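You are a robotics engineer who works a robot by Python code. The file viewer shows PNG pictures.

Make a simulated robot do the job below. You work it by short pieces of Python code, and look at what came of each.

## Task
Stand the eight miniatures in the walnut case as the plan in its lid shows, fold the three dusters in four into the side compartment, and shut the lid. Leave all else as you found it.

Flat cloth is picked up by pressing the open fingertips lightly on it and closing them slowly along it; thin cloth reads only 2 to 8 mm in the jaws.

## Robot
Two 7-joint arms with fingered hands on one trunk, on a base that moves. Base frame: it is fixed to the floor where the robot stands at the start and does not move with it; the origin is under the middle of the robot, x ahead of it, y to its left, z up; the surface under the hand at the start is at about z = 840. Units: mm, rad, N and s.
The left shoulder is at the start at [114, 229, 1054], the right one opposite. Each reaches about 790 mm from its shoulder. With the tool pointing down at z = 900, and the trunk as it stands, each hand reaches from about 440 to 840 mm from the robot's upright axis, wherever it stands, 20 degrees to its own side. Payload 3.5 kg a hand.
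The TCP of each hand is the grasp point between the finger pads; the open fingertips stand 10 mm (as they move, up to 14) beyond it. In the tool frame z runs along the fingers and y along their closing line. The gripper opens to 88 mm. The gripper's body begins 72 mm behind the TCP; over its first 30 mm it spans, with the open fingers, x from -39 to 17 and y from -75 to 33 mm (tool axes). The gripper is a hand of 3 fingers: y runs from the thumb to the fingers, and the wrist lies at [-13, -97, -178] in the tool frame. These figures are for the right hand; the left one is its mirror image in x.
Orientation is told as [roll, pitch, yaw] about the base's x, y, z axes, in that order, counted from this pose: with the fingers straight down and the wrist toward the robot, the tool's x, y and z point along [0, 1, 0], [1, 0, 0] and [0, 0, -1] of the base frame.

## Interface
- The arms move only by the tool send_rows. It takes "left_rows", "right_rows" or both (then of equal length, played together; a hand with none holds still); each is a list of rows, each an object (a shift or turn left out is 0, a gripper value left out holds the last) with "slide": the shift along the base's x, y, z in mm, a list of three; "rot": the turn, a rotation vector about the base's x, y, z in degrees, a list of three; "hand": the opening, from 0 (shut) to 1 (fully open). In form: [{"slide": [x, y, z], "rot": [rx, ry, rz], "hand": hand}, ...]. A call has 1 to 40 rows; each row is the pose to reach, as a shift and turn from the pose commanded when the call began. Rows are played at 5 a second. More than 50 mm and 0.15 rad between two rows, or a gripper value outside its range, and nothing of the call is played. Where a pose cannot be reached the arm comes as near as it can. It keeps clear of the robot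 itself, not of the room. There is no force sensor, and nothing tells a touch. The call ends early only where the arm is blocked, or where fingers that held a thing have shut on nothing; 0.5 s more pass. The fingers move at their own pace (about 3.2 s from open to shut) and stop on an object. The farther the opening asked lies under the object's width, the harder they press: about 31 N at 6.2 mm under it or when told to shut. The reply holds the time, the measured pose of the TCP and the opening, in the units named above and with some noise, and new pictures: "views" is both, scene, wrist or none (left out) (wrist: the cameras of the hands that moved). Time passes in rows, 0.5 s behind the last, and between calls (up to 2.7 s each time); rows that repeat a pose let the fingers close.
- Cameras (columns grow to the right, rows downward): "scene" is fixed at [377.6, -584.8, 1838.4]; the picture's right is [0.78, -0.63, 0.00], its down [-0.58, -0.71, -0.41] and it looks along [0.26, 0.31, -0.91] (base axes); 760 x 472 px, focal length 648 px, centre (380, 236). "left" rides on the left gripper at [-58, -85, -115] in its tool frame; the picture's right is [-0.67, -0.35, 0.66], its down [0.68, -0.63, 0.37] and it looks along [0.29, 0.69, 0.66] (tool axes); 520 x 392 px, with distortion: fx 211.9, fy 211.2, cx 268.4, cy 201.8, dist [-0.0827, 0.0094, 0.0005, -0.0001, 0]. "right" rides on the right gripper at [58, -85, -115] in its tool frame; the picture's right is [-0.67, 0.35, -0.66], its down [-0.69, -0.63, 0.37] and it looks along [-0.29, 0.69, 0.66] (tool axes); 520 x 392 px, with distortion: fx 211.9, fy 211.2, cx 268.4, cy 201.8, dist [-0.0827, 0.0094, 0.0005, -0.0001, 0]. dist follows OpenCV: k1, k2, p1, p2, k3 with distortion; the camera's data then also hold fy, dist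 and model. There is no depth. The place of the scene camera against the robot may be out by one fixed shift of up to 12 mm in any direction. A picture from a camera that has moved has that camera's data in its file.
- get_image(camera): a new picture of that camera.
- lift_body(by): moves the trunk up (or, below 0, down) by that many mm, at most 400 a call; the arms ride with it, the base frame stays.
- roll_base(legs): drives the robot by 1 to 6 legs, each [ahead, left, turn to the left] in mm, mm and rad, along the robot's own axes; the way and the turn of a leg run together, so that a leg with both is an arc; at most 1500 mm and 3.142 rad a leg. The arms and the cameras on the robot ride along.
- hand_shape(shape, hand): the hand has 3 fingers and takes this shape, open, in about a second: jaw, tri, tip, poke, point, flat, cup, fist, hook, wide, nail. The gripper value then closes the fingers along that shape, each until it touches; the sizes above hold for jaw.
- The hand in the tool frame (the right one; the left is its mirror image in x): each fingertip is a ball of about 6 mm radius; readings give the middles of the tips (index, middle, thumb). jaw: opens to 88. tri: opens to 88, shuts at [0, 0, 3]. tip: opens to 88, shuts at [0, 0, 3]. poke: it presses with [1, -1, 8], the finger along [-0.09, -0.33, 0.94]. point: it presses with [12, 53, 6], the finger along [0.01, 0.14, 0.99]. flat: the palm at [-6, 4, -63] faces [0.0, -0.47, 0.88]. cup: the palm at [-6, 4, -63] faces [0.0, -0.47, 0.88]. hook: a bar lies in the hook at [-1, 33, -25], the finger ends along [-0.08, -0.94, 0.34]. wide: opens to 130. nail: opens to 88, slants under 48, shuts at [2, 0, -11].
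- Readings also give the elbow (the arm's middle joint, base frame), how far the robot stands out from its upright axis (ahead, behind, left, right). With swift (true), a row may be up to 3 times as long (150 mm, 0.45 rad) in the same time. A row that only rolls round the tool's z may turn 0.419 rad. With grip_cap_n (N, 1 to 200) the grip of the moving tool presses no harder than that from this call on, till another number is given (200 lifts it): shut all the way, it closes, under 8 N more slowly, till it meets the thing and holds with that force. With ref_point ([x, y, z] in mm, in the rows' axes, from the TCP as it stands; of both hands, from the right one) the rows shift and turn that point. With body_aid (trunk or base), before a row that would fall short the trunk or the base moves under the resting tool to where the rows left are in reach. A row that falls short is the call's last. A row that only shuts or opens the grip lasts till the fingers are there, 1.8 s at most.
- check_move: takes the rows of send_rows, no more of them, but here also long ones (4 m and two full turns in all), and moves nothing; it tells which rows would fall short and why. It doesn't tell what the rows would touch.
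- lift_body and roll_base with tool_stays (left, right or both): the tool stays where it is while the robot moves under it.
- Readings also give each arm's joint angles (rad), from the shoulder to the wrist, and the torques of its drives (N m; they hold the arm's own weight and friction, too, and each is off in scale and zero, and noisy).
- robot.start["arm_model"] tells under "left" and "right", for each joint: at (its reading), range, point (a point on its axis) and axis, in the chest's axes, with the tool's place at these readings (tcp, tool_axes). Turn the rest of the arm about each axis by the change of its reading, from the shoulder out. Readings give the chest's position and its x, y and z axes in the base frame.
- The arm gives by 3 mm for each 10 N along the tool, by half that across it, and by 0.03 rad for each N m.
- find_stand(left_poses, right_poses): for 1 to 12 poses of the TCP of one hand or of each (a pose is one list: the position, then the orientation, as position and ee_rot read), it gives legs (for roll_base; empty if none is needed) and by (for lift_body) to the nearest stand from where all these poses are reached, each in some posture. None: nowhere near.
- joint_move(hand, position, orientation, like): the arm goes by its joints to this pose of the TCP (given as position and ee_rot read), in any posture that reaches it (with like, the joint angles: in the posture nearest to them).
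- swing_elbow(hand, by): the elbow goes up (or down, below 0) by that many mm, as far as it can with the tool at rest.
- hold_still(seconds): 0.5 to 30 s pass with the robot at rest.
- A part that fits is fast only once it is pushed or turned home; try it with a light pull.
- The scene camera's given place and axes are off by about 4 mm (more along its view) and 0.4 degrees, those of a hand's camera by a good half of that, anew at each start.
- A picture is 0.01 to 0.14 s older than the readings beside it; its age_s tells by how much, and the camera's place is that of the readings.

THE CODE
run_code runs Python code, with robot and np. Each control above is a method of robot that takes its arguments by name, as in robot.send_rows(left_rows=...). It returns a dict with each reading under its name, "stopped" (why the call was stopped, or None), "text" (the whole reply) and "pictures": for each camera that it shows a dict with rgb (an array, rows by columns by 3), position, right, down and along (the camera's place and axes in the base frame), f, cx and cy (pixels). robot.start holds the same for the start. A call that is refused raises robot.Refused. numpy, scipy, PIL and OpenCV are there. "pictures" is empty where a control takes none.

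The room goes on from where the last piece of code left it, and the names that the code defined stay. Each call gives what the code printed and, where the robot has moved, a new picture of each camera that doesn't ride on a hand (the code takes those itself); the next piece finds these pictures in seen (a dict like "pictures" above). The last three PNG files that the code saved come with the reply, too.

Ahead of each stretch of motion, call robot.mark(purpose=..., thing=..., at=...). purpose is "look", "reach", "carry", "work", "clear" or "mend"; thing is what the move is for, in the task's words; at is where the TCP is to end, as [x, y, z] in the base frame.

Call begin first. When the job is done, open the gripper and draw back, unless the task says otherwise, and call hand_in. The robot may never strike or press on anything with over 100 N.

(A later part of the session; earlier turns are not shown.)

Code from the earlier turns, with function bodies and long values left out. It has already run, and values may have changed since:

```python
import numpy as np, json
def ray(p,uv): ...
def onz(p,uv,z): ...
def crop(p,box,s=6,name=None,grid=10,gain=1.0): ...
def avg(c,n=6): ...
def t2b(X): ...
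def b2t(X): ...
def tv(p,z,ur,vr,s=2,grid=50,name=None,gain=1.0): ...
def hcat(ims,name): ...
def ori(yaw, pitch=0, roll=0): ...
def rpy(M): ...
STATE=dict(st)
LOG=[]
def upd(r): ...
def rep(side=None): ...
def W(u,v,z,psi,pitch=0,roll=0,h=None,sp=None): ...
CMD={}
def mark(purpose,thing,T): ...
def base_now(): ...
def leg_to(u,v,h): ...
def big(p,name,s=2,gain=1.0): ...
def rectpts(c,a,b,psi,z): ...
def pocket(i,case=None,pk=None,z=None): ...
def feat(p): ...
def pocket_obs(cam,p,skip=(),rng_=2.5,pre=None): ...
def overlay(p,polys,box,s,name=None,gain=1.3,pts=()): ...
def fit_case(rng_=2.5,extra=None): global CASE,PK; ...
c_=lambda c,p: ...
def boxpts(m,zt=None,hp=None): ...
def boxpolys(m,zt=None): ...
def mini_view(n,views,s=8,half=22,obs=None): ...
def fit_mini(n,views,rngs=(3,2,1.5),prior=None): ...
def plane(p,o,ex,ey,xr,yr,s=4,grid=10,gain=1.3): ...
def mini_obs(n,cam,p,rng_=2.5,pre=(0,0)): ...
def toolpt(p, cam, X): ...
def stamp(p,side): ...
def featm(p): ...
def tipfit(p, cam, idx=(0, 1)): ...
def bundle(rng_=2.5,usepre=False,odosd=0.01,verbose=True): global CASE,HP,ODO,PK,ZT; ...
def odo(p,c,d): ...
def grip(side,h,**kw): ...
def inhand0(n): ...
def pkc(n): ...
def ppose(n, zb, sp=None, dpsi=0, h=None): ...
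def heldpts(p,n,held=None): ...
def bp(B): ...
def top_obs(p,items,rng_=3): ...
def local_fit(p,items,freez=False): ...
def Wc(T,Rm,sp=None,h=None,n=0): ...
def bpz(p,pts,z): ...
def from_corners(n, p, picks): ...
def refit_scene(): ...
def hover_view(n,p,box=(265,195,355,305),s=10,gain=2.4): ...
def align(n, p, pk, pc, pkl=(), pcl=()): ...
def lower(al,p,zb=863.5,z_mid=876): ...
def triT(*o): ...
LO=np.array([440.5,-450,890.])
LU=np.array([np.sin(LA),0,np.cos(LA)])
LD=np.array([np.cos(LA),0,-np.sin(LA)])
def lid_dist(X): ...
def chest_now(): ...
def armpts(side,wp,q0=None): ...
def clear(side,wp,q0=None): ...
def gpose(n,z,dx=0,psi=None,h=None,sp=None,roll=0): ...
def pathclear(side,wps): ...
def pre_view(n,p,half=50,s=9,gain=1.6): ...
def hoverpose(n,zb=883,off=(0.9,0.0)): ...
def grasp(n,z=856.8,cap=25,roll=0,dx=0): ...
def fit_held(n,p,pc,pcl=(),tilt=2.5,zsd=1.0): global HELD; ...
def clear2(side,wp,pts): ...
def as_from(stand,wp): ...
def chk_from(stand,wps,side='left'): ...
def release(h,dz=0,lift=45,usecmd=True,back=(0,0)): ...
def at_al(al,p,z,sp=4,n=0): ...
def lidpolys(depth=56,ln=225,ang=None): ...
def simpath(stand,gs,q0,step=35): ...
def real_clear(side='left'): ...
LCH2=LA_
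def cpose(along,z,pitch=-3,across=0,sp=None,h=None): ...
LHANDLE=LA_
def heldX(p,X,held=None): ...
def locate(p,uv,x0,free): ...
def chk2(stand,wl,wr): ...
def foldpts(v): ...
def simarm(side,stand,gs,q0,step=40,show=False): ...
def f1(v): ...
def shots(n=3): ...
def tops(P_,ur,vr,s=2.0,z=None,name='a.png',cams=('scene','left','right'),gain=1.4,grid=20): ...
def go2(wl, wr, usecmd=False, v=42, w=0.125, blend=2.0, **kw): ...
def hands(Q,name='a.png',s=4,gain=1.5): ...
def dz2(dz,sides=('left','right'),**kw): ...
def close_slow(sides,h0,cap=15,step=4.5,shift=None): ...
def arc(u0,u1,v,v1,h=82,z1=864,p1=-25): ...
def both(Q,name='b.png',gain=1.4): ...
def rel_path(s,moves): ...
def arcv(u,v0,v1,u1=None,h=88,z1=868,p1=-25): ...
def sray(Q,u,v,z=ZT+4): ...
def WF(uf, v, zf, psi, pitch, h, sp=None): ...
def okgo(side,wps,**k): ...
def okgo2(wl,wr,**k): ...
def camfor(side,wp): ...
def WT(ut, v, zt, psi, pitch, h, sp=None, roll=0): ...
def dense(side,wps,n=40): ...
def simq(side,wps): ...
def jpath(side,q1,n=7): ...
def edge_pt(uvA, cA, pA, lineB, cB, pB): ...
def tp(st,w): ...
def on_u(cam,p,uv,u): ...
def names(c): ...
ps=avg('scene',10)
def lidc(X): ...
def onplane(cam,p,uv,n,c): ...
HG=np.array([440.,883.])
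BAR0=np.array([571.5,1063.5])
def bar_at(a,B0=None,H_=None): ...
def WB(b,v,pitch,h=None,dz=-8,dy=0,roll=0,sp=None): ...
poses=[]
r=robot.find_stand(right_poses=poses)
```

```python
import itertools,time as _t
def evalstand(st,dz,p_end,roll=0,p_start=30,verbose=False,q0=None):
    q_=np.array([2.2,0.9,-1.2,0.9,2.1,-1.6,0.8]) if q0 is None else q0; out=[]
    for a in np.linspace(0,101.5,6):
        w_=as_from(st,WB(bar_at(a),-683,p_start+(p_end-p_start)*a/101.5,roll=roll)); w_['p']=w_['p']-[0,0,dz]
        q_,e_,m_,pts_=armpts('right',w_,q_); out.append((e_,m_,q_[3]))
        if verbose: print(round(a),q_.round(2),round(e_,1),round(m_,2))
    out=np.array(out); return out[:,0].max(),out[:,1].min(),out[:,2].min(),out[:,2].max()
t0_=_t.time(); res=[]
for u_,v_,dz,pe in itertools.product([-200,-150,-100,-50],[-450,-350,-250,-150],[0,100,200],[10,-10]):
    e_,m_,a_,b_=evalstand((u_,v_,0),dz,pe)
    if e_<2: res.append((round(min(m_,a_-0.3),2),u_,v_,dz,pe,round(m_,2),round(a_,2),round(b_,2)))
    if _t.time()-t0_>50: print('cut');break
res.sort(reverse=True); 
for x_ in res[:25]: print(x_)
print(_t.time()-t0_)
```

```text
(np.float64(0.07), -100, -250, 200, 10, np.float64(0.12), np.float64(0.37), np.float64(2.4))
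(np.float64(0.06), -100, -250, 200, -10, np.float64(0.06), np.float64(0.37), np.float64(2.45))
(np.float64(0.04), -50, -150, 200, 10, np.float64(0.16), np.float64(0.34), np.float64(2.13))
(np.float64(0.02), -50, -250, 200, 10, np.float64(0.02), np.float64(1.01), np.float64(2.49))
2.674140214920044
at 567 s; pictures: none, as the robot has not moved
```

```python
t0_=_t.time(); res=[]
for u_,v_,h_,dz,pe in itertools.product([-150,-100,-50,0],[-450,-350,-250,-150],[-15,0,15,30],[100,200,300],[25,10]):
    e_,m_,a_,b_=evalstand((u_,v_,h_),dz,pe,p_start=25)
    if e_<2: res.append((float(round(min(m_,(a_-0.3)/2),2)),u_,v_,h_,dz,pe,float(round(m_,2)),float(round(a_,2)),float(round(b_,2))))
    if _t.time()-t0_>50: print('cut');break
res.sort(reverse=True); 
for x_ in res[:30]: print(x_)
print(_t.time()-t0_)
```

```text
(0.35, 0, -150, 0, 300, 25, 0.35, 1.04, 2.05)
(0.29, -100, -250, 15, 300, 25, 0.29, 0.99, 2.17)
(0.28, 0, -150, 0, 300, 10, 0.28, 1.04, 2.1)
(0.25, -50, -150, 30, 300, 25, 0.51, 0.79, 1.78)
(0.25, -50, -150, 30, 300, 10, 0.54, 0.79, 1.82)
(0.25, -50, -250, 0, 300, 25, 0.25, 1.09, 2.26)
(0.22, 0, -250, -15, 300, 25, 0.22, 1.06, 2.29)
(0.22, -100, -250, 15, 300, 10, 0.22, 0.99, 2.24)
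(0.2, -150, -350, 15, 300, 25, 0.2, 0.91, 2.31)
(0.19, 0, -150, -15, 200, 25, 0.39, 0.67, 2.12)
(0.19, 0, -150, -15, 200, 10, 0.31, 0.67, 2.2)
(0.19, -50, -250, 15, 300, 25, 0.19, 1.31, 2.28)
(0.19, -100, -250, 0, 200, 25, 0.23, 0.69, 2.28)
(0.18, -50, -150, 0, 200, 25, 0.26, 0.66, 2.07)
(0.18, -150, -350, 30, 300, 25, 0.18, 1.11, 2.3)
(0.16, -50, -250, 0, 300, 10, 0.16, 1.09, 2.35)
(0.16, -50, -250, -15, 200, 25, 0.21, 0.62, 2.3)
(0.16, -50, -350, -15, 300, 25, 0.16, 0.87, 2.35)
(0.16, -100, -250, 0, 300, 25, 0.37, 0.61, 2.15)
(0.16, -100, -250, 0, 300, 10, 0.27, 0.61, 2.24)
(0.16, -100, -350, 0, 300, 25, 0.16, 0.96, 2.36)
(0.15, 0, -150, -15, 300, 25, 0.52, 0.6, 1.99)
(0.15, 0, -150, -15, 300, 10, 0.45, 0.6, 2.06)
(0.15, -50, -150, 0, 200, 10, 0.15, 0.66, 2.13)
(0.14, 0, -250, -15, 300, 10, 0.14, 1.06, 2.38)
(0.14, -50, -150, 0, 300, 25, 0.45, 0.58, 1.94)
(0.14, -50, -150, 0, 300, 10, 0.39, 0.58, 2.02)
(0.13, 0, -250, 0, 300, 25, 0.13, 1.4, 2.38)
(0.13, -50, -250, 15, 300, 10, 0.13, 1.31, 2.33)
(0.13, -150, -350, 30, 300, 10, 0.13, 1.11, 2.38)
9.540166854858398
at 567 s; pictures: none, as the robot has not moved
```

```python
import re
print([k for k in STATE.keys()])
print(robot.start['text'][:2500])
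zs=set()
for t_ in LOG:
    m_=re.search(r'chest position: \[([^\]]*)\]',t_)
    if m_: zs.add(round(float(m_.group(1).split(',')[2])/10)*10)
print(zs)
```

```text
['stopped', 'text', 'time', 'left_position', 'left_ee_rot', 'left_gripper_width', 'left_shape', 'left_fingertips', 'left_joint angles', 'left_joint torques', 'left_elbow', 'right_position', 'right_ee_rot', 'right_gripper_width', 'right_shape', 'right_fingertips', 'right_joint angles', 'right_joint torques', 'right_elbow', 'trunk travel left (down, up)', 'robot x, y, heading', 'stands out', 'chest position', 'chest axes', 'pictures', 'arm_model', "left joints allow a turn about the tool's z of", 'stopped in row 4 (left hand)', 'stopped in row 13 (left hand)', 'stopped in row 2 (left hand)', 'left hand out of reach, approached as far as the arm can', "right joints allow a turn about the tool's z of", 'stopped in row 3 (left hand)', 'right hand out of reach, approached as far as the arm can', 'cut short', 'stopped in row 6 (right hand)']
time: 0.0
left_position: [430.2, -61.6, 1195.9]
left_ee_rot: [0.002, 0.0, 0.0]
left_gripper_width: 87.7
left_shape: jaw
left_fingertips: [[-5.7, 49.2, 1.4], [9.2, 49.6, 3.1], [0.6, -49.7, 1.3]]
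left_joint angles: [2.721, 0.661, -1.326, 1.464, 2.539, -2.155, 2.162]
left_joint torques: [8.91, 5.43, 3.02, -3.14, -0.3, -0.24, 0.04]
left_elbow: [304.0, 226.0, 1290.0]
right_position: [343.5, -443.3, 1210.3]
right_ee_rot: [0.002, 0.0, 0.002]
right_gripper_width: 87.6
right_shape: jaw
right_fingertips: [[5.0, 48.4, 2.3], [-8.9, 50.4, 2.8], [0.5, -49.7, 0.8]]
right_joint angles: [-0.867, 1.854, 2.271, 1.616, -2.463, 2.655, 2.393]
right_joint torques: [1.87, 3.44, 2.98, -0.96, -0.11, -0.16, 0.07]
right_elbow: [117.0, -519.0, 1141.1]
trunk travel left (down, up): [-120.0, 335.0]
robot x, y, heading: [-1.1, -4.1, 0.0]
stands out: [490.0, 240.0, 300.0, 580.0]
chest position: [60.9, -1.9, 1032.2]
chest axes: [[0.956, 0.0005, -0.2933], [0.0, 1.0, 0.0018], [0.2933, -0.0017, 0.956]]
{1030}
at 567 s; pictures: none, as the robot has not moved
```

```python
mark('clear','red duster',(285,-815,985))
okgo('right',[W(340,-803,965,0,-6,h=30),W(285,-815,985,0,-2,h=26)])
pr=avg('right',6); ps=avg('scene',6)
crop(pr,(100,130,340,370),4,'c1.png',20,1.8)
hcat([tv(c_('right',pr),882,(200,440),(-920,-690),3.5,20,None,1.8),crop(ps,(430,320,620,472),5,None,10,1.5)],'c2.png')
big(pr,'c3.png',2,1.5)
```

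```text
right T [ 285.6 -815.   984.4] roll,pitch,psi [ 0.1 -2.  -0.2] w 24.3 q [ 1.66  1.89 -1.28  1.48  2.17 -1.16  0.33] elbT [-106. -800. 1125.]
t 568.9 stopped None
at 569 s; pictures: scene, c1.png, c2.png, c3.png
```

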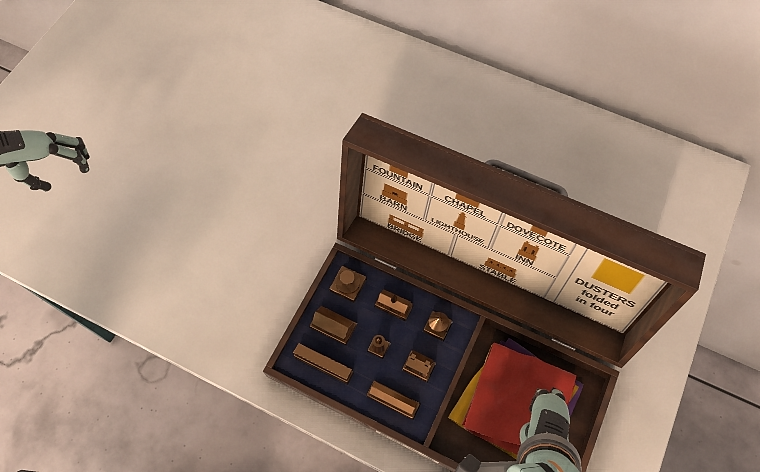

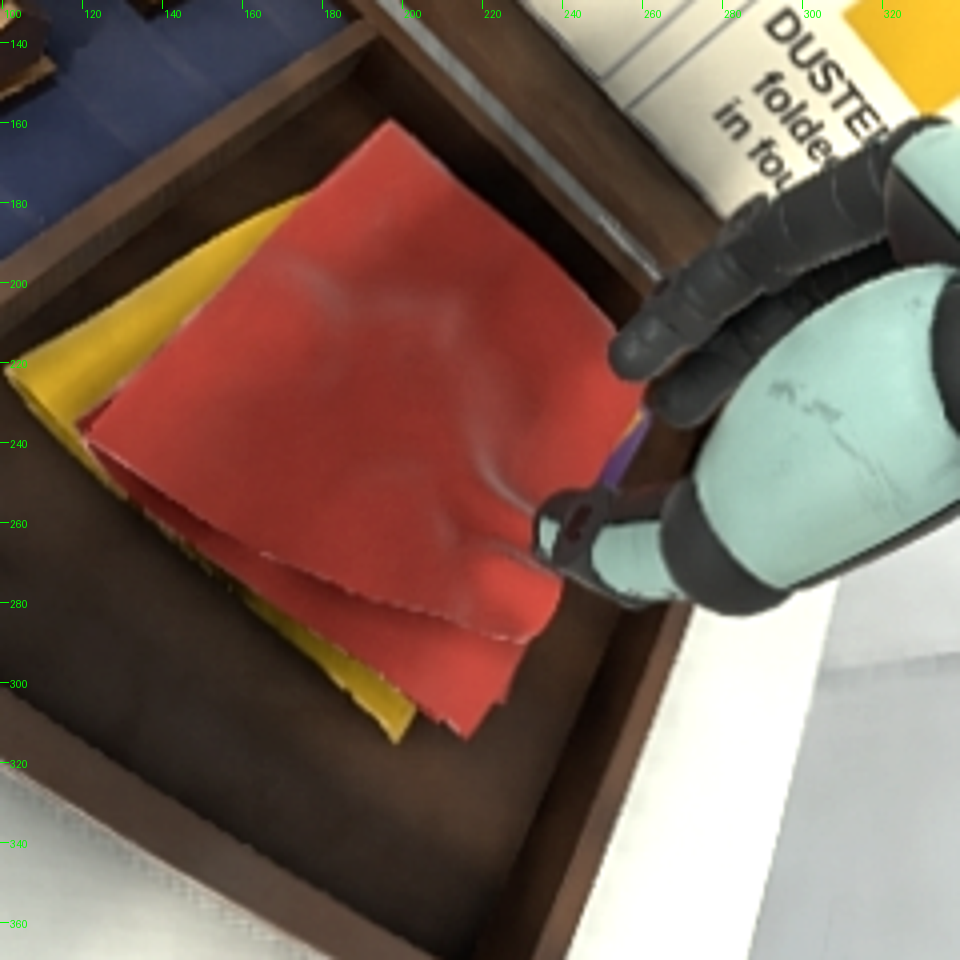

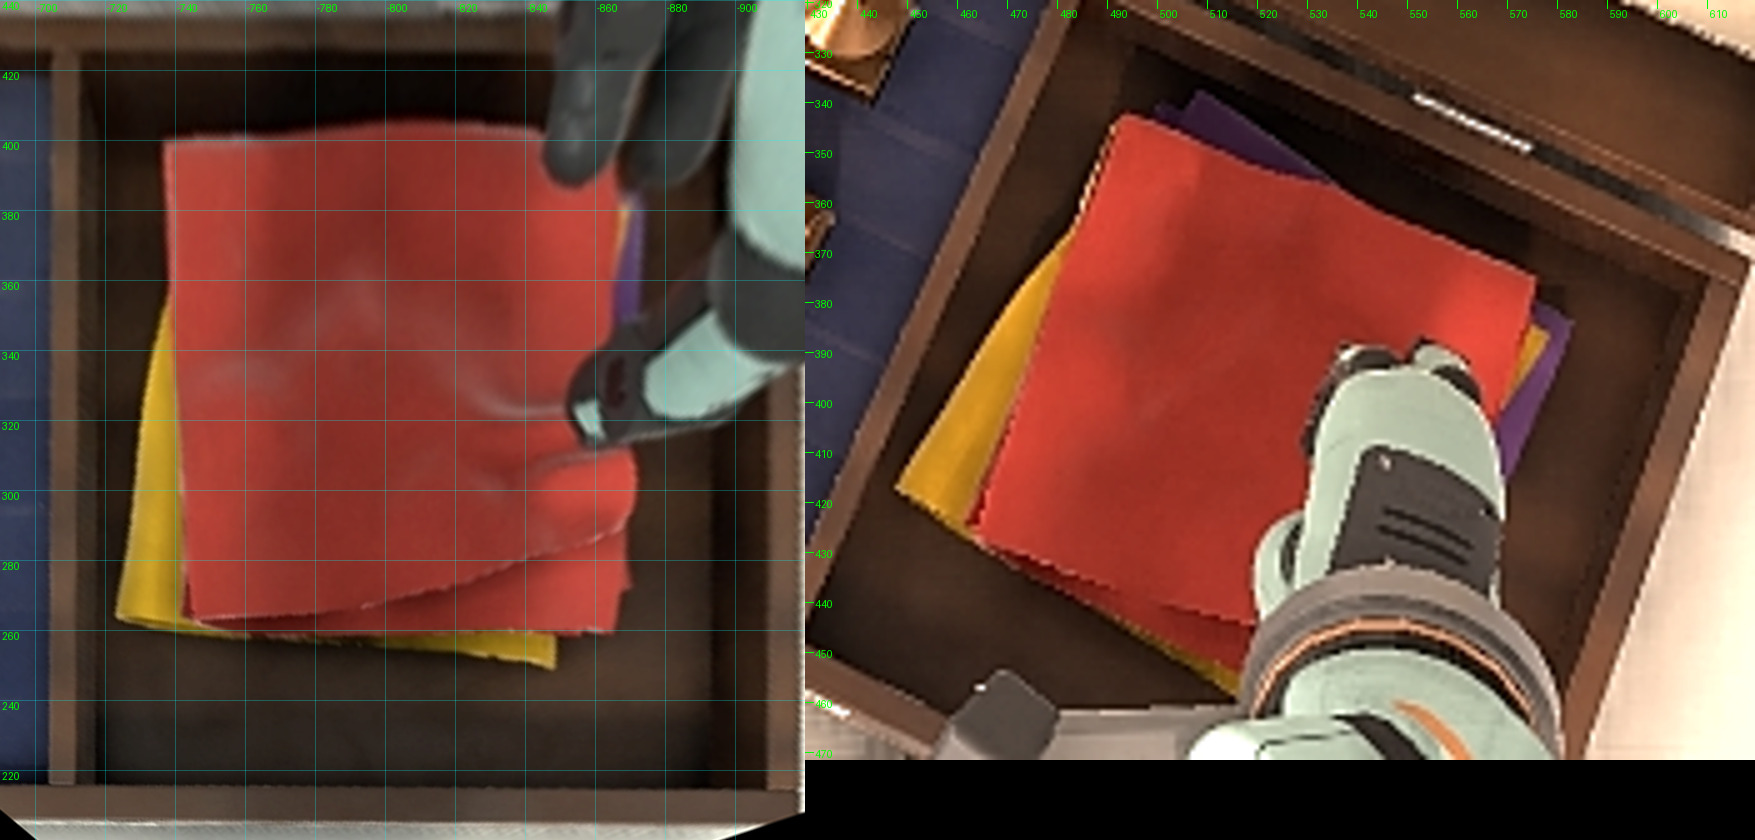

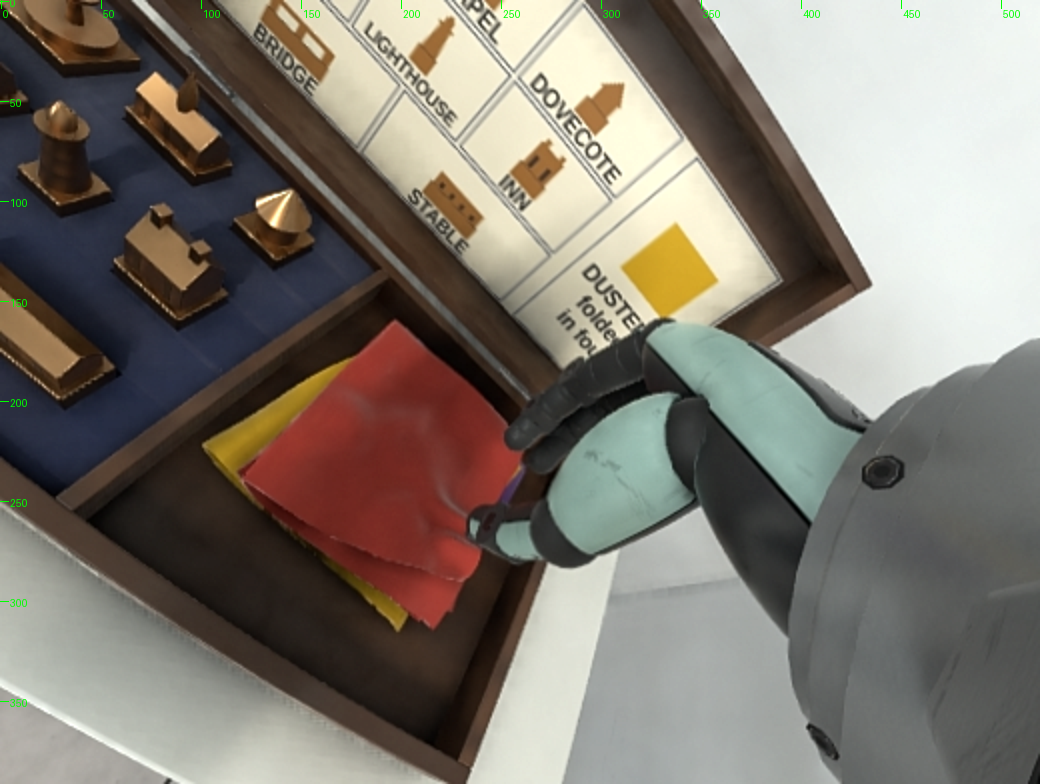

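```python
prA=pr
print(triT(('scene',ps,(493,342.5)),('right',pr,(197,159.5))), triT(('scene',ps,(463,427.5)),('right',pr,(122,240))))
mark('reach','red duster',(310,-855,925))
okgo('right',[WF(322,-853,925,0,12,26)])
pr=avg('right',6)
hcat([crop(prA,(180,230,270,330),9,None,10,1.9),crop(pr,(160,200,290,340),7,None,10,1.9)],'c1.png')
```

```text
(array([ 391.5, -736.8,  889.8]), [0.8, 0.9]) (array([ 262.7, -745.5,  879.1]), [1.3, 2.4])
right T [ 302.6 -852.7  933. ] roll,pitch,psi [ 0.  11.9  0.4] w 24.3 q [ 1.7   1.64 -1.39  1.06  2.3  -1.42  0.2 ] elbT [ -35. -784. 1106.]
t 570.1 stopped None
at 570 s; pictures: scene, c1.png
```

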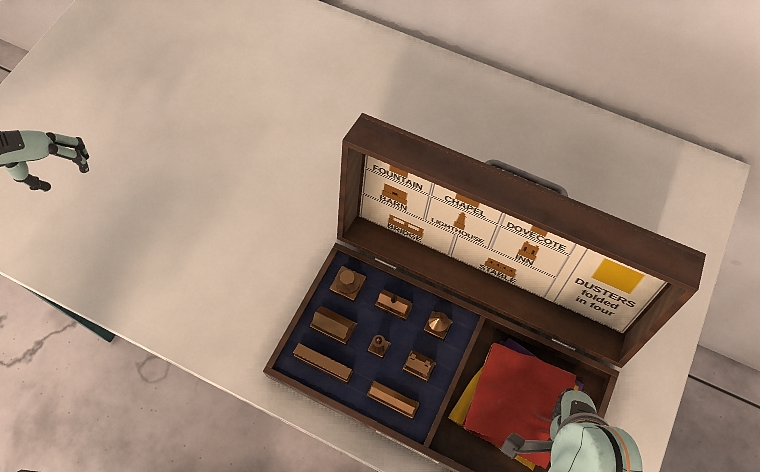

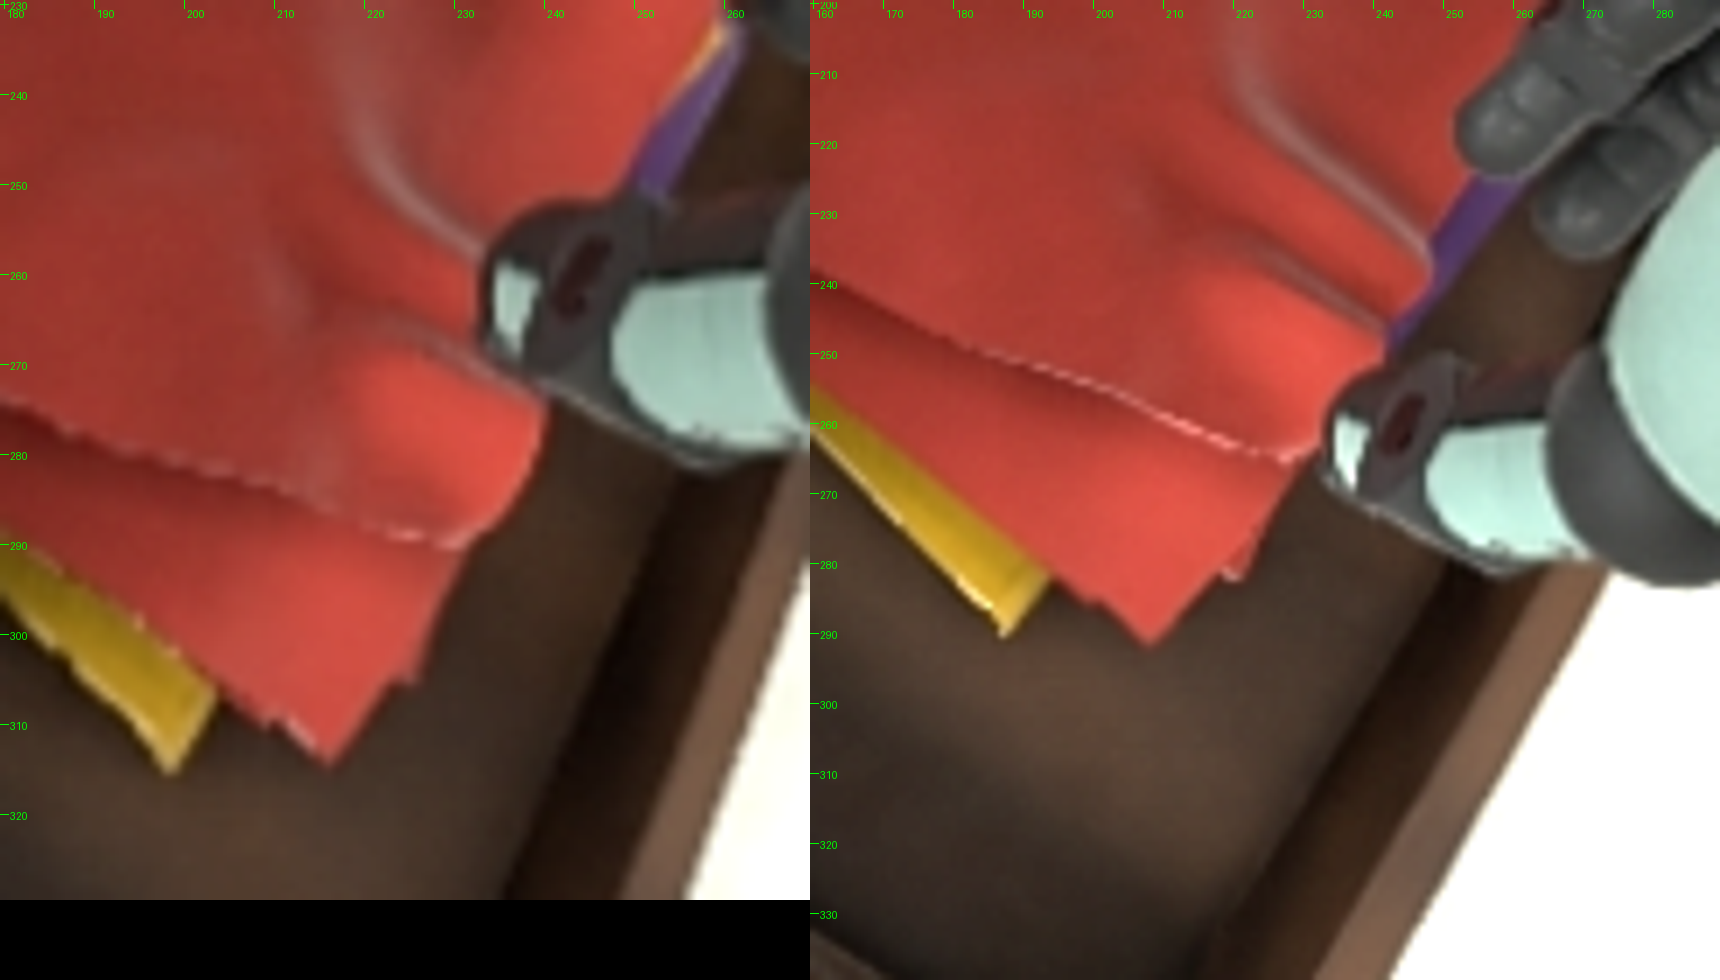

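```python
for n_,a,b in [('topcorner',(230.5,290),(227.5,265.3)),('second',(216,314.5),(208,292)),('third',(225.5,305),(220.5,282)),('ripple',(240,274),(242,246.5)),('yellow',(198.5,315.5),(187.3,290.3))]:
    print(n_,triT(('right',prA,a),('right',pr,b)))
print(b2t(onz(c_('right',pr),(248,236),890)))
```

```text
topcorner (array([ 289.2, -866.7,  882.7]), [0.2, 0.2])
second (array([ 263. , -871.2,  868.7]), [0.1, 0.1])
third (array([ 275.5, -873.8,  873.9]), [0.2, 0.2])
ripple (array([ 310.5, -867. ,  885.8]), [0.3, 0.4])
yellow (array([ 254.4, -857.2,  859.7]), [0.1, 0.1])
[ 320.91764982 -863.98732029  890.        ]
at 570 s; pictures: none, as the robot has not moved
```

```python
mark('work','red duster',(254,-852,886))
wr=[WF(327,-852,895,0,13,24,sp=14),WF(310,-853,888.5,0,13,24,sp=8),WF(291,-854,883.5,0,13,24,sp=8),WF(274,-855,879,0,13,24,sp=8),WF(272,-855,885,0,13,24,sp=6),WF(285,-850,935,0,10,24,sp=20)]
print(chk2(None,None,dense('right',wr)))
okgo('right',wr,blend=1.2)
pr=avg('right',5)
crop(pr,(80,90,320,330),4,'c1.png',20,1.8)
tv(c_('right',pr),878,(200,440),(-920,-690),3.5,20,'t1.png',1.8)
```

```text
ok
right T [ 267.2 -850.4  940.6] roll,pitch,psi [-0.  10.4 -0.2] w 23.0 q [ 1.63  1.8  -1.33  1.28  2.28 -1.37  0.25] elbT [ -79. -797. 1114.]
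t 573.2 stopped None
at 573 s; pictures: scene, c1.png, t1.png
```

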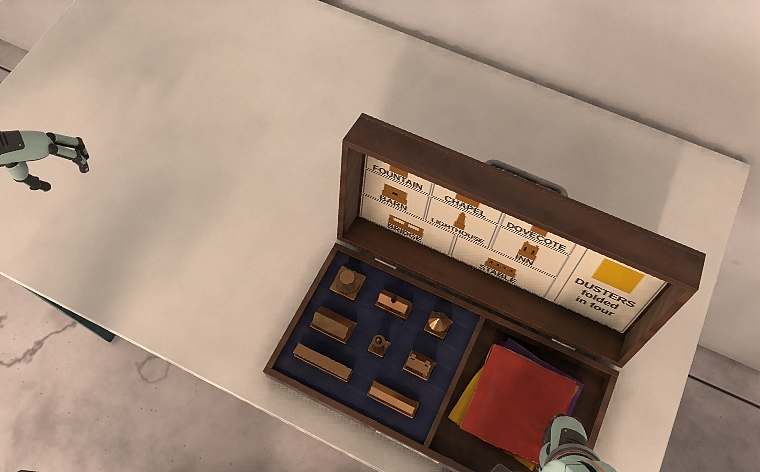

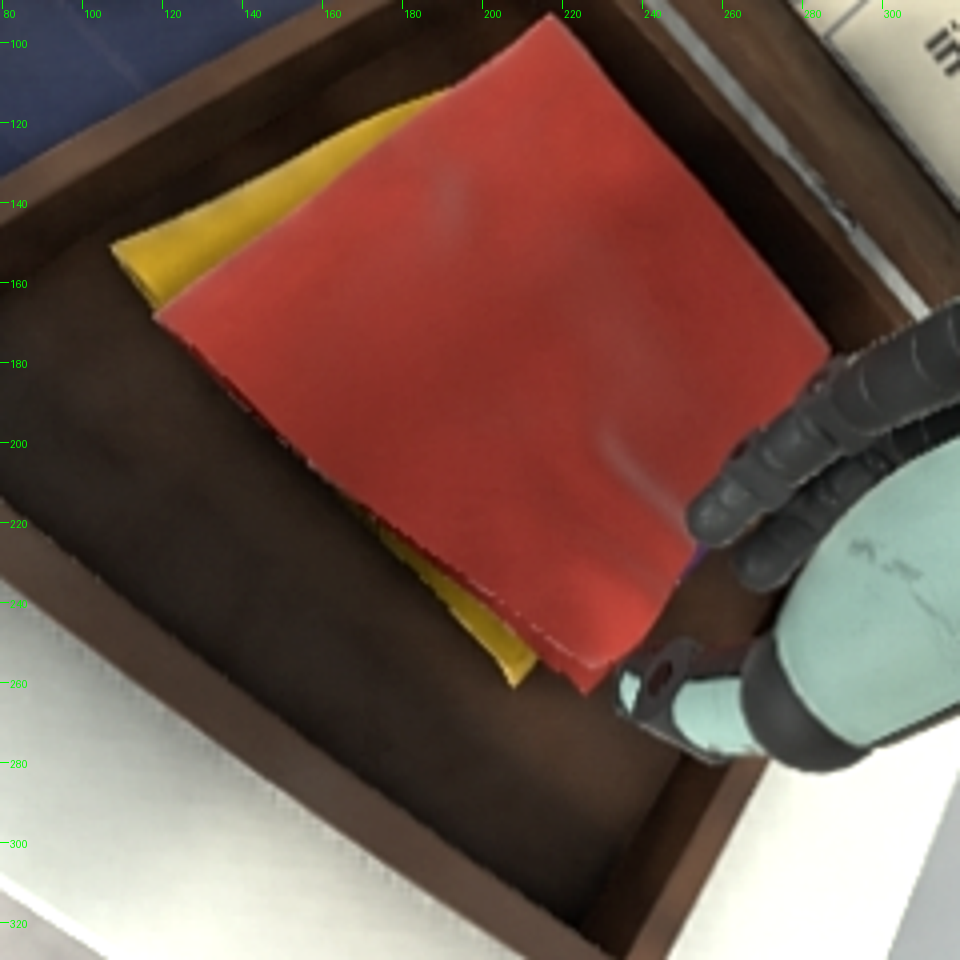

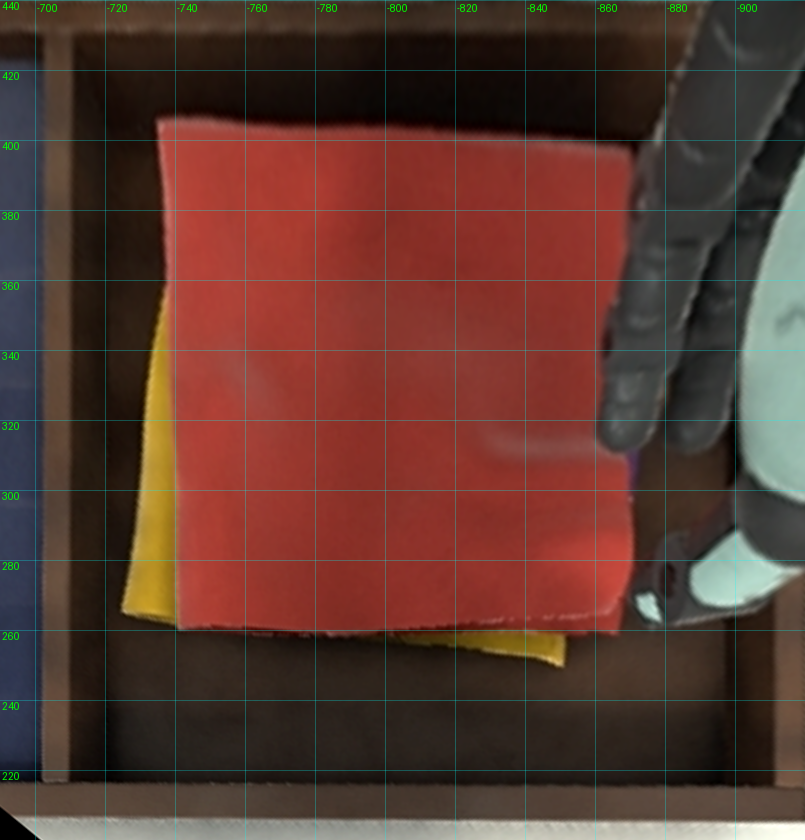

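```python
print(STATE['trunk travel left (down, up)'])
mark('reach','lid',(267,-850,1210))
r=upd(robot.lift_body(by=270)); CMD.clear(); rep(); print(chest_now(), b2t(chest_now()[0]), STATE['trunk travel left (down, up)'], STATE['stands out'], base_now())
```

```text
[-120.0, 335.0]
left T [ 307.  -102.6 1309.9] roll,pitch,psi [ -0.3  -8.1 -34.7] w 43.0 q [ 1.38  1.   -0.78  1.46  1.88 -1.44  0.55] elbT [1.000e+00 1.340e+02 1.356e+03]
right T [ 268.7 -850.6 1209.1] roll,pitch,psi [-0.1 10.  -0.1] w 23.0 q [ 1.18  1.27 -0.78  0.76  1.98 -1.6   0.2 ] elbT [ -61. -758. 1346.]
t 576.9 stopped None
(array([-150.9, -381.3, 1315.1]), array([[ 9.064e-01, -4.222e-01,  1.440e-02],
       [ 4.222e-01,  9.065e-01,  5.700e-03],
       [-1.550e-02,  9.000e-04,  9.999e-01]])) [-297.90618827 -281.8020635  1315.1       ] [-390.0, 65.0] [630.0, 250.0, 490.0, 630.0] (np.float64(-278.13328547898124), np.float64(-281.7539449744537), np.float64(-0.190927470835355))
at 577 s; pictures: scene
```

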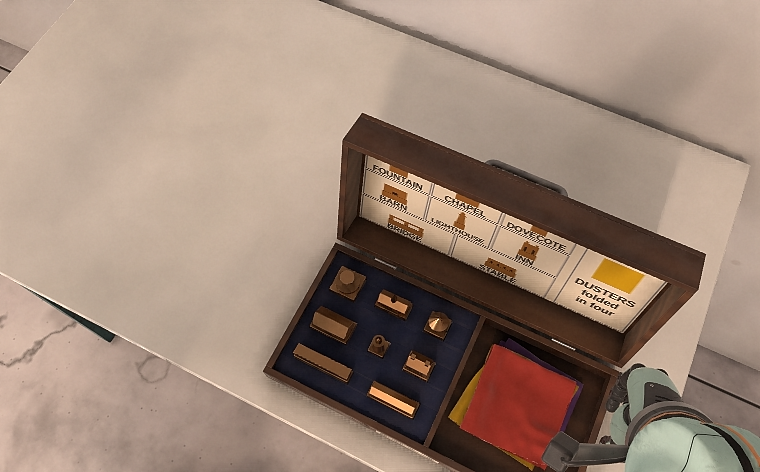

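```python
t0_=_t.time(); res=[]
qn=np.array([1.7,0.6,-0.9,0.9,2.0,-1.6,0.7])
for u_,v_,h_,pe in itertools.product([-90,-60,-30,0],[-450,-400,-350,-300,-250,-200],[-10,0,10,20,30],[25,10,-5]):
    e_,m_,a_,b_=evalstand((u_,v_,h_),0,pe,p_start=28,q0=qn)
    if e_<2: res.append((float(round(min(m_,(a_-0.3)/2),2)),u_,v_,h_,pe,float(round(m_,2)),float(round(a_,2)),float(round(b_,2))))
    if _t.time()-t0_>50: print('cut');break
res.sort(reverse=True); 
for x_ in res[:30]: print(x_)
print(_t.time()-t0_)
```

```text
(0.28, -30, -250, 20, 25, 0.28, 1.01, 2.23)
(0.26, 0, -250, 10, 25, 0.26, 1.01, 2.26)
(0.25, -90, -300, 30, 25, 0.25, 0.9, 2.26)
(0.24, 0, -200, 10, 25, 0.37, 0.79, 2.11)
(0.24, 0, -200, 10, 10, 0.27, 0.79, 2.17)
(0.24, 0, -200, 10, -5, 0.29, 0.79, 2.23)
(0.24, -30, -200, 20, 25, 0.28, 0.77, 2.07)
(0.23, 0, -200, 20, 25, 0.23, 1.02, 2.13)
(0.23, -30, -200, 20, 10, 0.23, 0.77, 2.14)
(0.22, 0, -250, 20, 25, 0.22, 1.21, 2.3)
(0.22, -60, -250, 20, 25, 0.33, 0.73, 2.17)
(0.21, 0, -300, 0, 25, 0.21, 0.86, 2.3)
(0.21, -30, -250, 20, 10, 0.21, 1.01, 2.31)
(0.21, -30, -250, 10, 25, 0.33, 0.73, 2.19)
(0.21, -30, -250, 10, 10, 0.24, 0.73, 2.28)
(0.21, -60, -250, 20, 10, 0.21, 0.73, 2.24)
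(0.21, -60, -300, 20, 25, 0.21, 0.94, 2.3)
(0.2, -30, -200, 20, -5, 0.2, 0.77, 2.19)
(0.2, -30, -300, 10, 25, 0.2, 0.92, 2.31)
(0.19, -60, -250, 30, 25, 0.19, 0.95, 2.18)
(0.19, -60, -300, 30, 25, 0.19, 1.13, 2.32)
(0.19, -60, -350, 10, 25, 0.19, 0.76, 2.33)
(0.19, -90, -350, 20, 25, 0.19, 0.8, 2.33)
(0.18, 0, -250, 10, 10, 0.18, 1.01, 2.34)
(0.18, 0, -250, 0, 25, 0.33, 0.66, 2.18)
(0.18, 0, -250, 0, 10, 0.24, 0.66, 2.27)
(0.18, 0, -250, 0, -5, 0.18, 0.66, 2.34)
(0.18, -30, -250, 10, -5, 0.18, 0.73, 2.33)
(0.18, -30, -350, 0, 25, 0.2, 0.65, 2.31)
(0.18, -90, -250, 30, 25, 0.24, 0.65, 2.12)
7.931580066680908
at 577 s; pictures: none, as the robot has not moved
```

```python
for st in [(-45,-290,10),(-50,-280,15),(-60,-290,15),(-60,-280,20),(-75,-300,20),(-30,-300,5)]:
    print(st,[np.round(evalstand(st,0,pe,p_start=28,q0=qn),2) for pe in (25,12)])
    w_=[WB(bar_at(a),-683,28+(18-28)*a/101.5) for a in np.linspace(0,101.5,9)]
    pre=WB(BAR0+70*np.array([np.sin(np.radians(28)),np.cos(np.radians(28))]),-683,28)
    print('   ',chk2(st,None,[pre]+w_))
pl=avg('left',2); big(pl,'c1.png',2,1.3)
```

```text
(-45, -290, 10) [array([0.05, 0.26, 0.73, 2.25]), array([0.17, 0.17, 0.73, 2.34])]
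    right hand would fall short: row 1 (row 1: the arm is stretched; short by 4.0 mm and 0.017 rad; another posture of the arm reaches the last pose; with body_aid the robot 
(-50, -280, 15) [array([0.05, 0.26, 0.82, 2.25]), array([0.16, 0.18, 0.82, 2.33])]
    ok
(-60, -290, 15) [array([0.05, 0.27, 0.75, 2.25]), array([0.17, 0.17, 0.75, 2.34])]
    ok
(-60, -280, 20) [array([0.06, 0.26, 0.87, 2.26]), array([0.18, 0.19, 0.87, 2.32])]
    ok
(-75, -300, 20) [array([0.06, 0.25, 0.79, 2.27]), array([0.2 , 0.16, 0.79, 2.35])]
    ok
(-30, -300, 5) [array([0.06, 0.24, 0.74, 2.27]), array([0.19, 0.16, 0.74, 2.35])]
    right hand would fall short: row 1 (row 1: the arm is stretched; short by 5.0 mm and 0.017 rad; another posture of the arm reaches the last pose; with body_aid the robot
at 577 s; pictures: scene, c1.png
```

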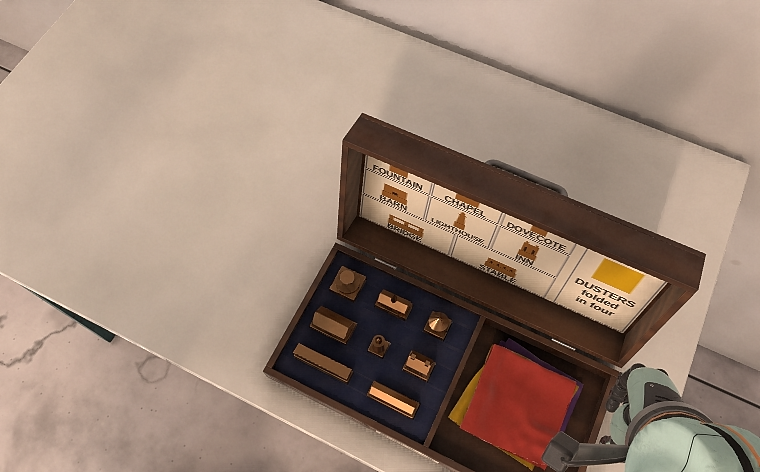

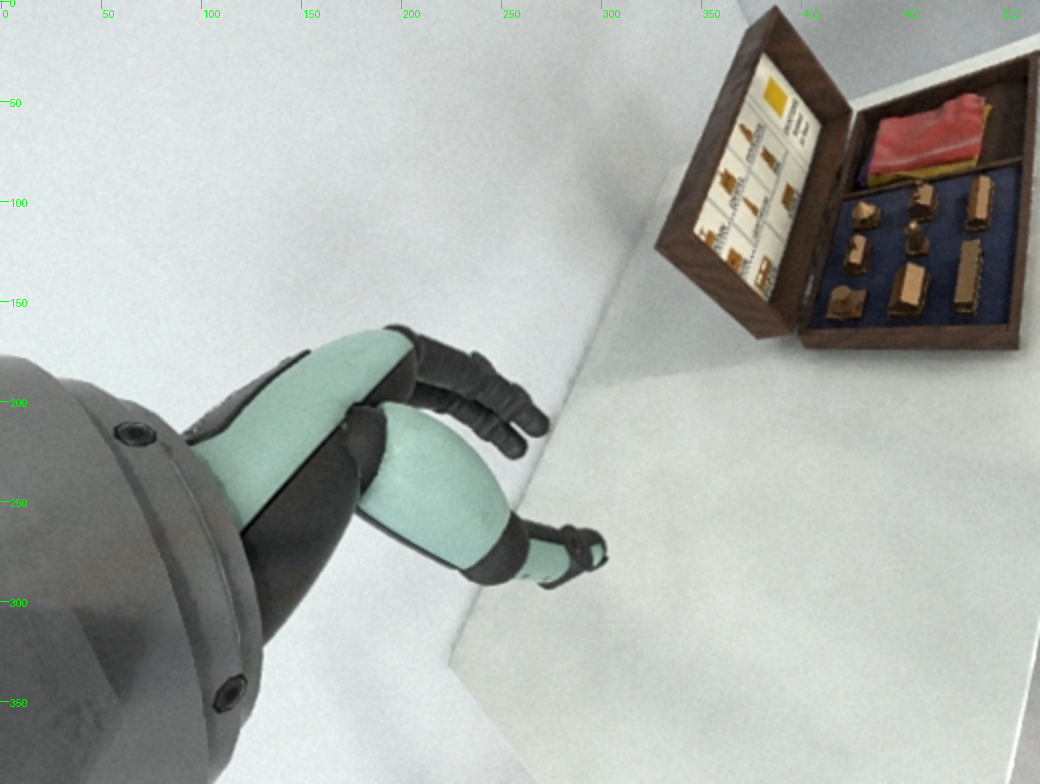

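```python
PS_OPEN=avg('scene',10); PL_OPEN=avg('left',8)
mark('reach','lid',(654,-633,1209))
r=upd(robot.roll_base(legs=[leg_to(-55,-285,20)])); CMD.clear(); rep(); print(base_now())
prA=avg('right',8); plA=avg('left',8)
big(prA,'c1.png',2,1.4); big(plA,'c2.png',2,1.3)
```

```text
left T [ 436.6   84.3 1309.7] roll,pitch,psi [ -0.3  -7.8 -14.6] w 43.0 q [ 1.38  1.   -0.79  1.46  1.88 -1.45  0.56] elbT [  66.  201. 1357.]
right T [ 656.4 -631.8 1209.1] roll,pitch,psi [-0.1 10.1 19.9] w 23.0 q [ 1.19  1.27 -0.78  0.76  1.98 -1.6   0.2 ] elbT [ 313. -659. 1346.]
t 579.3 stopped None
(np.float64(-51.712895755531946), np.float64(-286.70744045555824), np.float64(20.206370035821955))
at 579 s; pictures: scene, c1.png, c2.png
```

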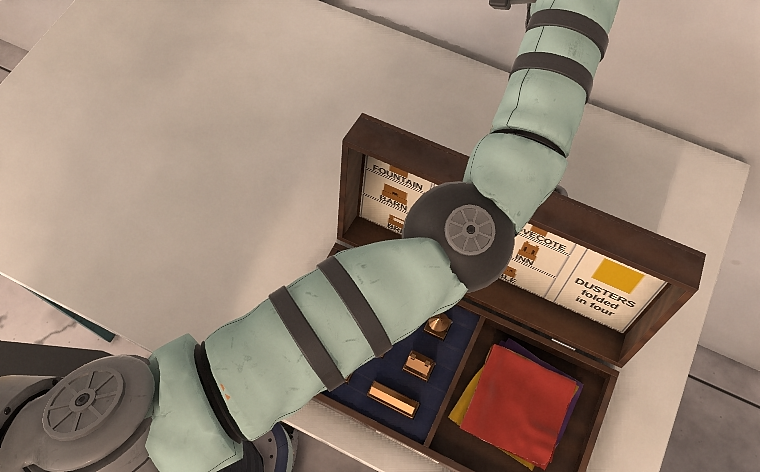

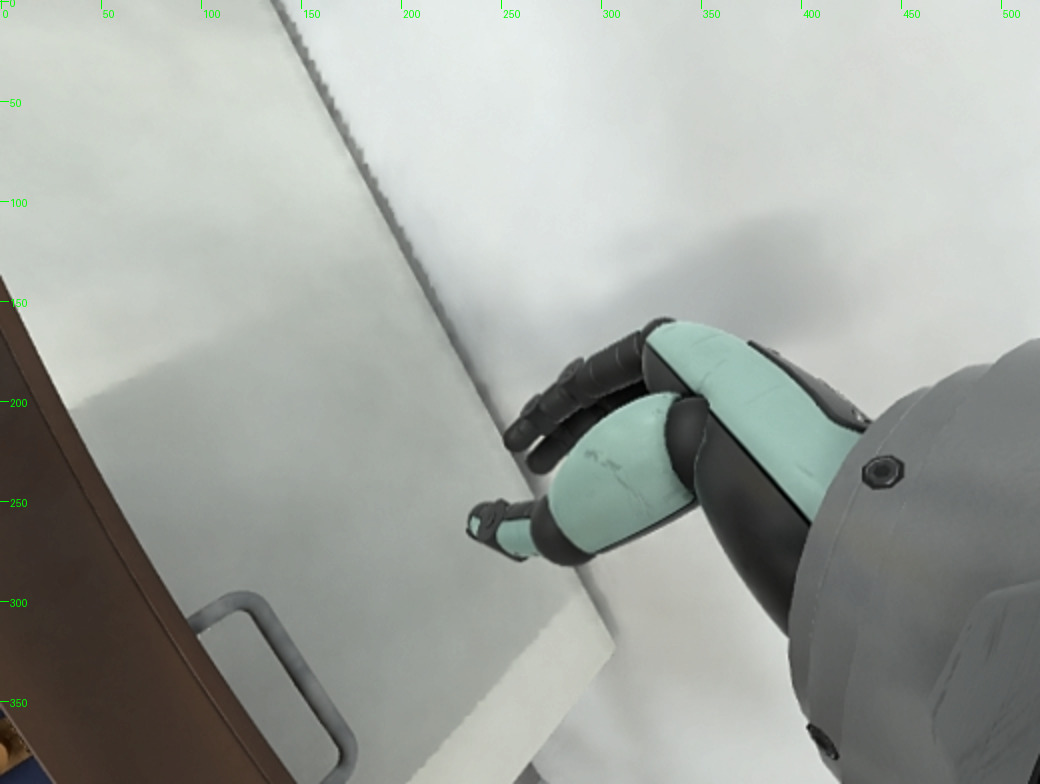

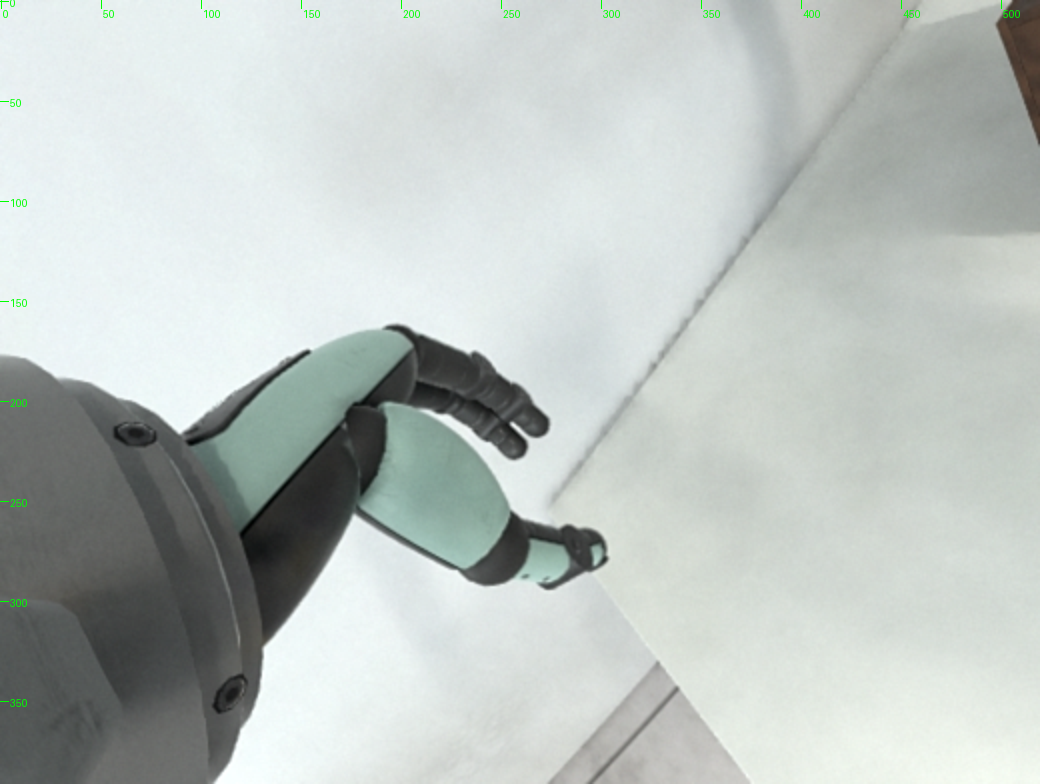

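```python
ax=np.array([np.sin(np.radians(28)),np.cos(np.radians(28))])
wr=[W(618,-665,1150,8,20,h=24),WB(BAR0+55*ax,-683,28,h=24)]
arc_=[WB(bar_at(a),-683,28+(18-28)*a/101.5) for a in np.linspace(0,101.5,9)]
print(chk2(None,None,dense('right',wr+arc_))); simq('right',wr+arc_)
```

```text
ok
   [ 607. -673. 1130.] [ 0.95  1.24 -0.6   0.79  1.86 -1.77  0.51] 0.0 [ 305. -671. 1302.]
   [ 504. -683. 1086.] [ 0.36  1.51 -0.37  1.4   1.96 -1.6   0.79] 0.0 [ 215. -755. 1303.]
   [ 347. -683. 1078.] [-0.58  1.19  0.62  2.08  1.8  -1.81  1.02] 0.0 [  58. -797. 1240.]
   [ 240. -683.  977.] [-0.64  0.44  0.7   2.3   1.42 -1.93  0.66] 0.1 [ -74. -686. 1101.]
   [ 234. -683.  968.] [-0.63  0.38  0.71  2.3   1.38 -1.93  0.6 ] 0.1 [ -79. -670. 1091.]
at 579 s; pictures: scene
```

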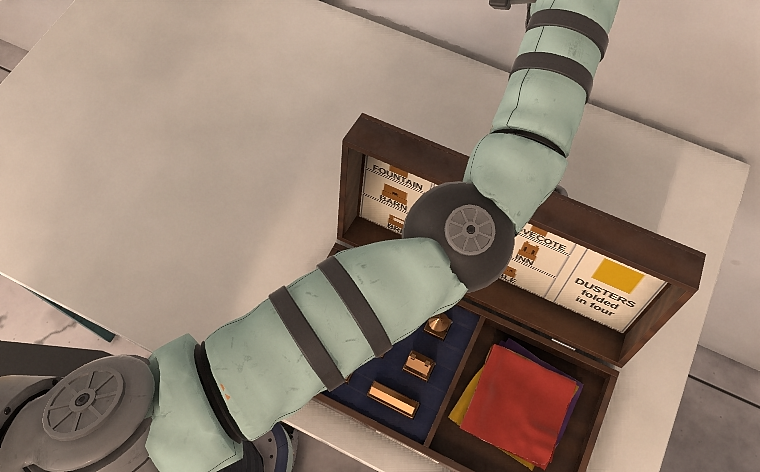

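```python
mark('reach','lid',(568,-683,1056))
okgo('right',wr,v=30)
prB=avg('right',8)
big(prB,'c1.png',2,1.4)
hcat([crop(prA,(80,280,200,392),7,None,10,1.6),crop(prB,(130,180,330,392),4,None,10,1.6)],'c2.png')
```

```text
right T [ 590.5 -682.4 1105.7] roll,pitch,psi [-0.  28.   0.3] w 23.0 q [ 1.    1.3  -0.88  0.79  2.02 -1.69  0.56] elbT [ 298. -679. 1313.]
t 581.9 stopped None
at 582 s; pictures: scene, c1.png, c2.png
```

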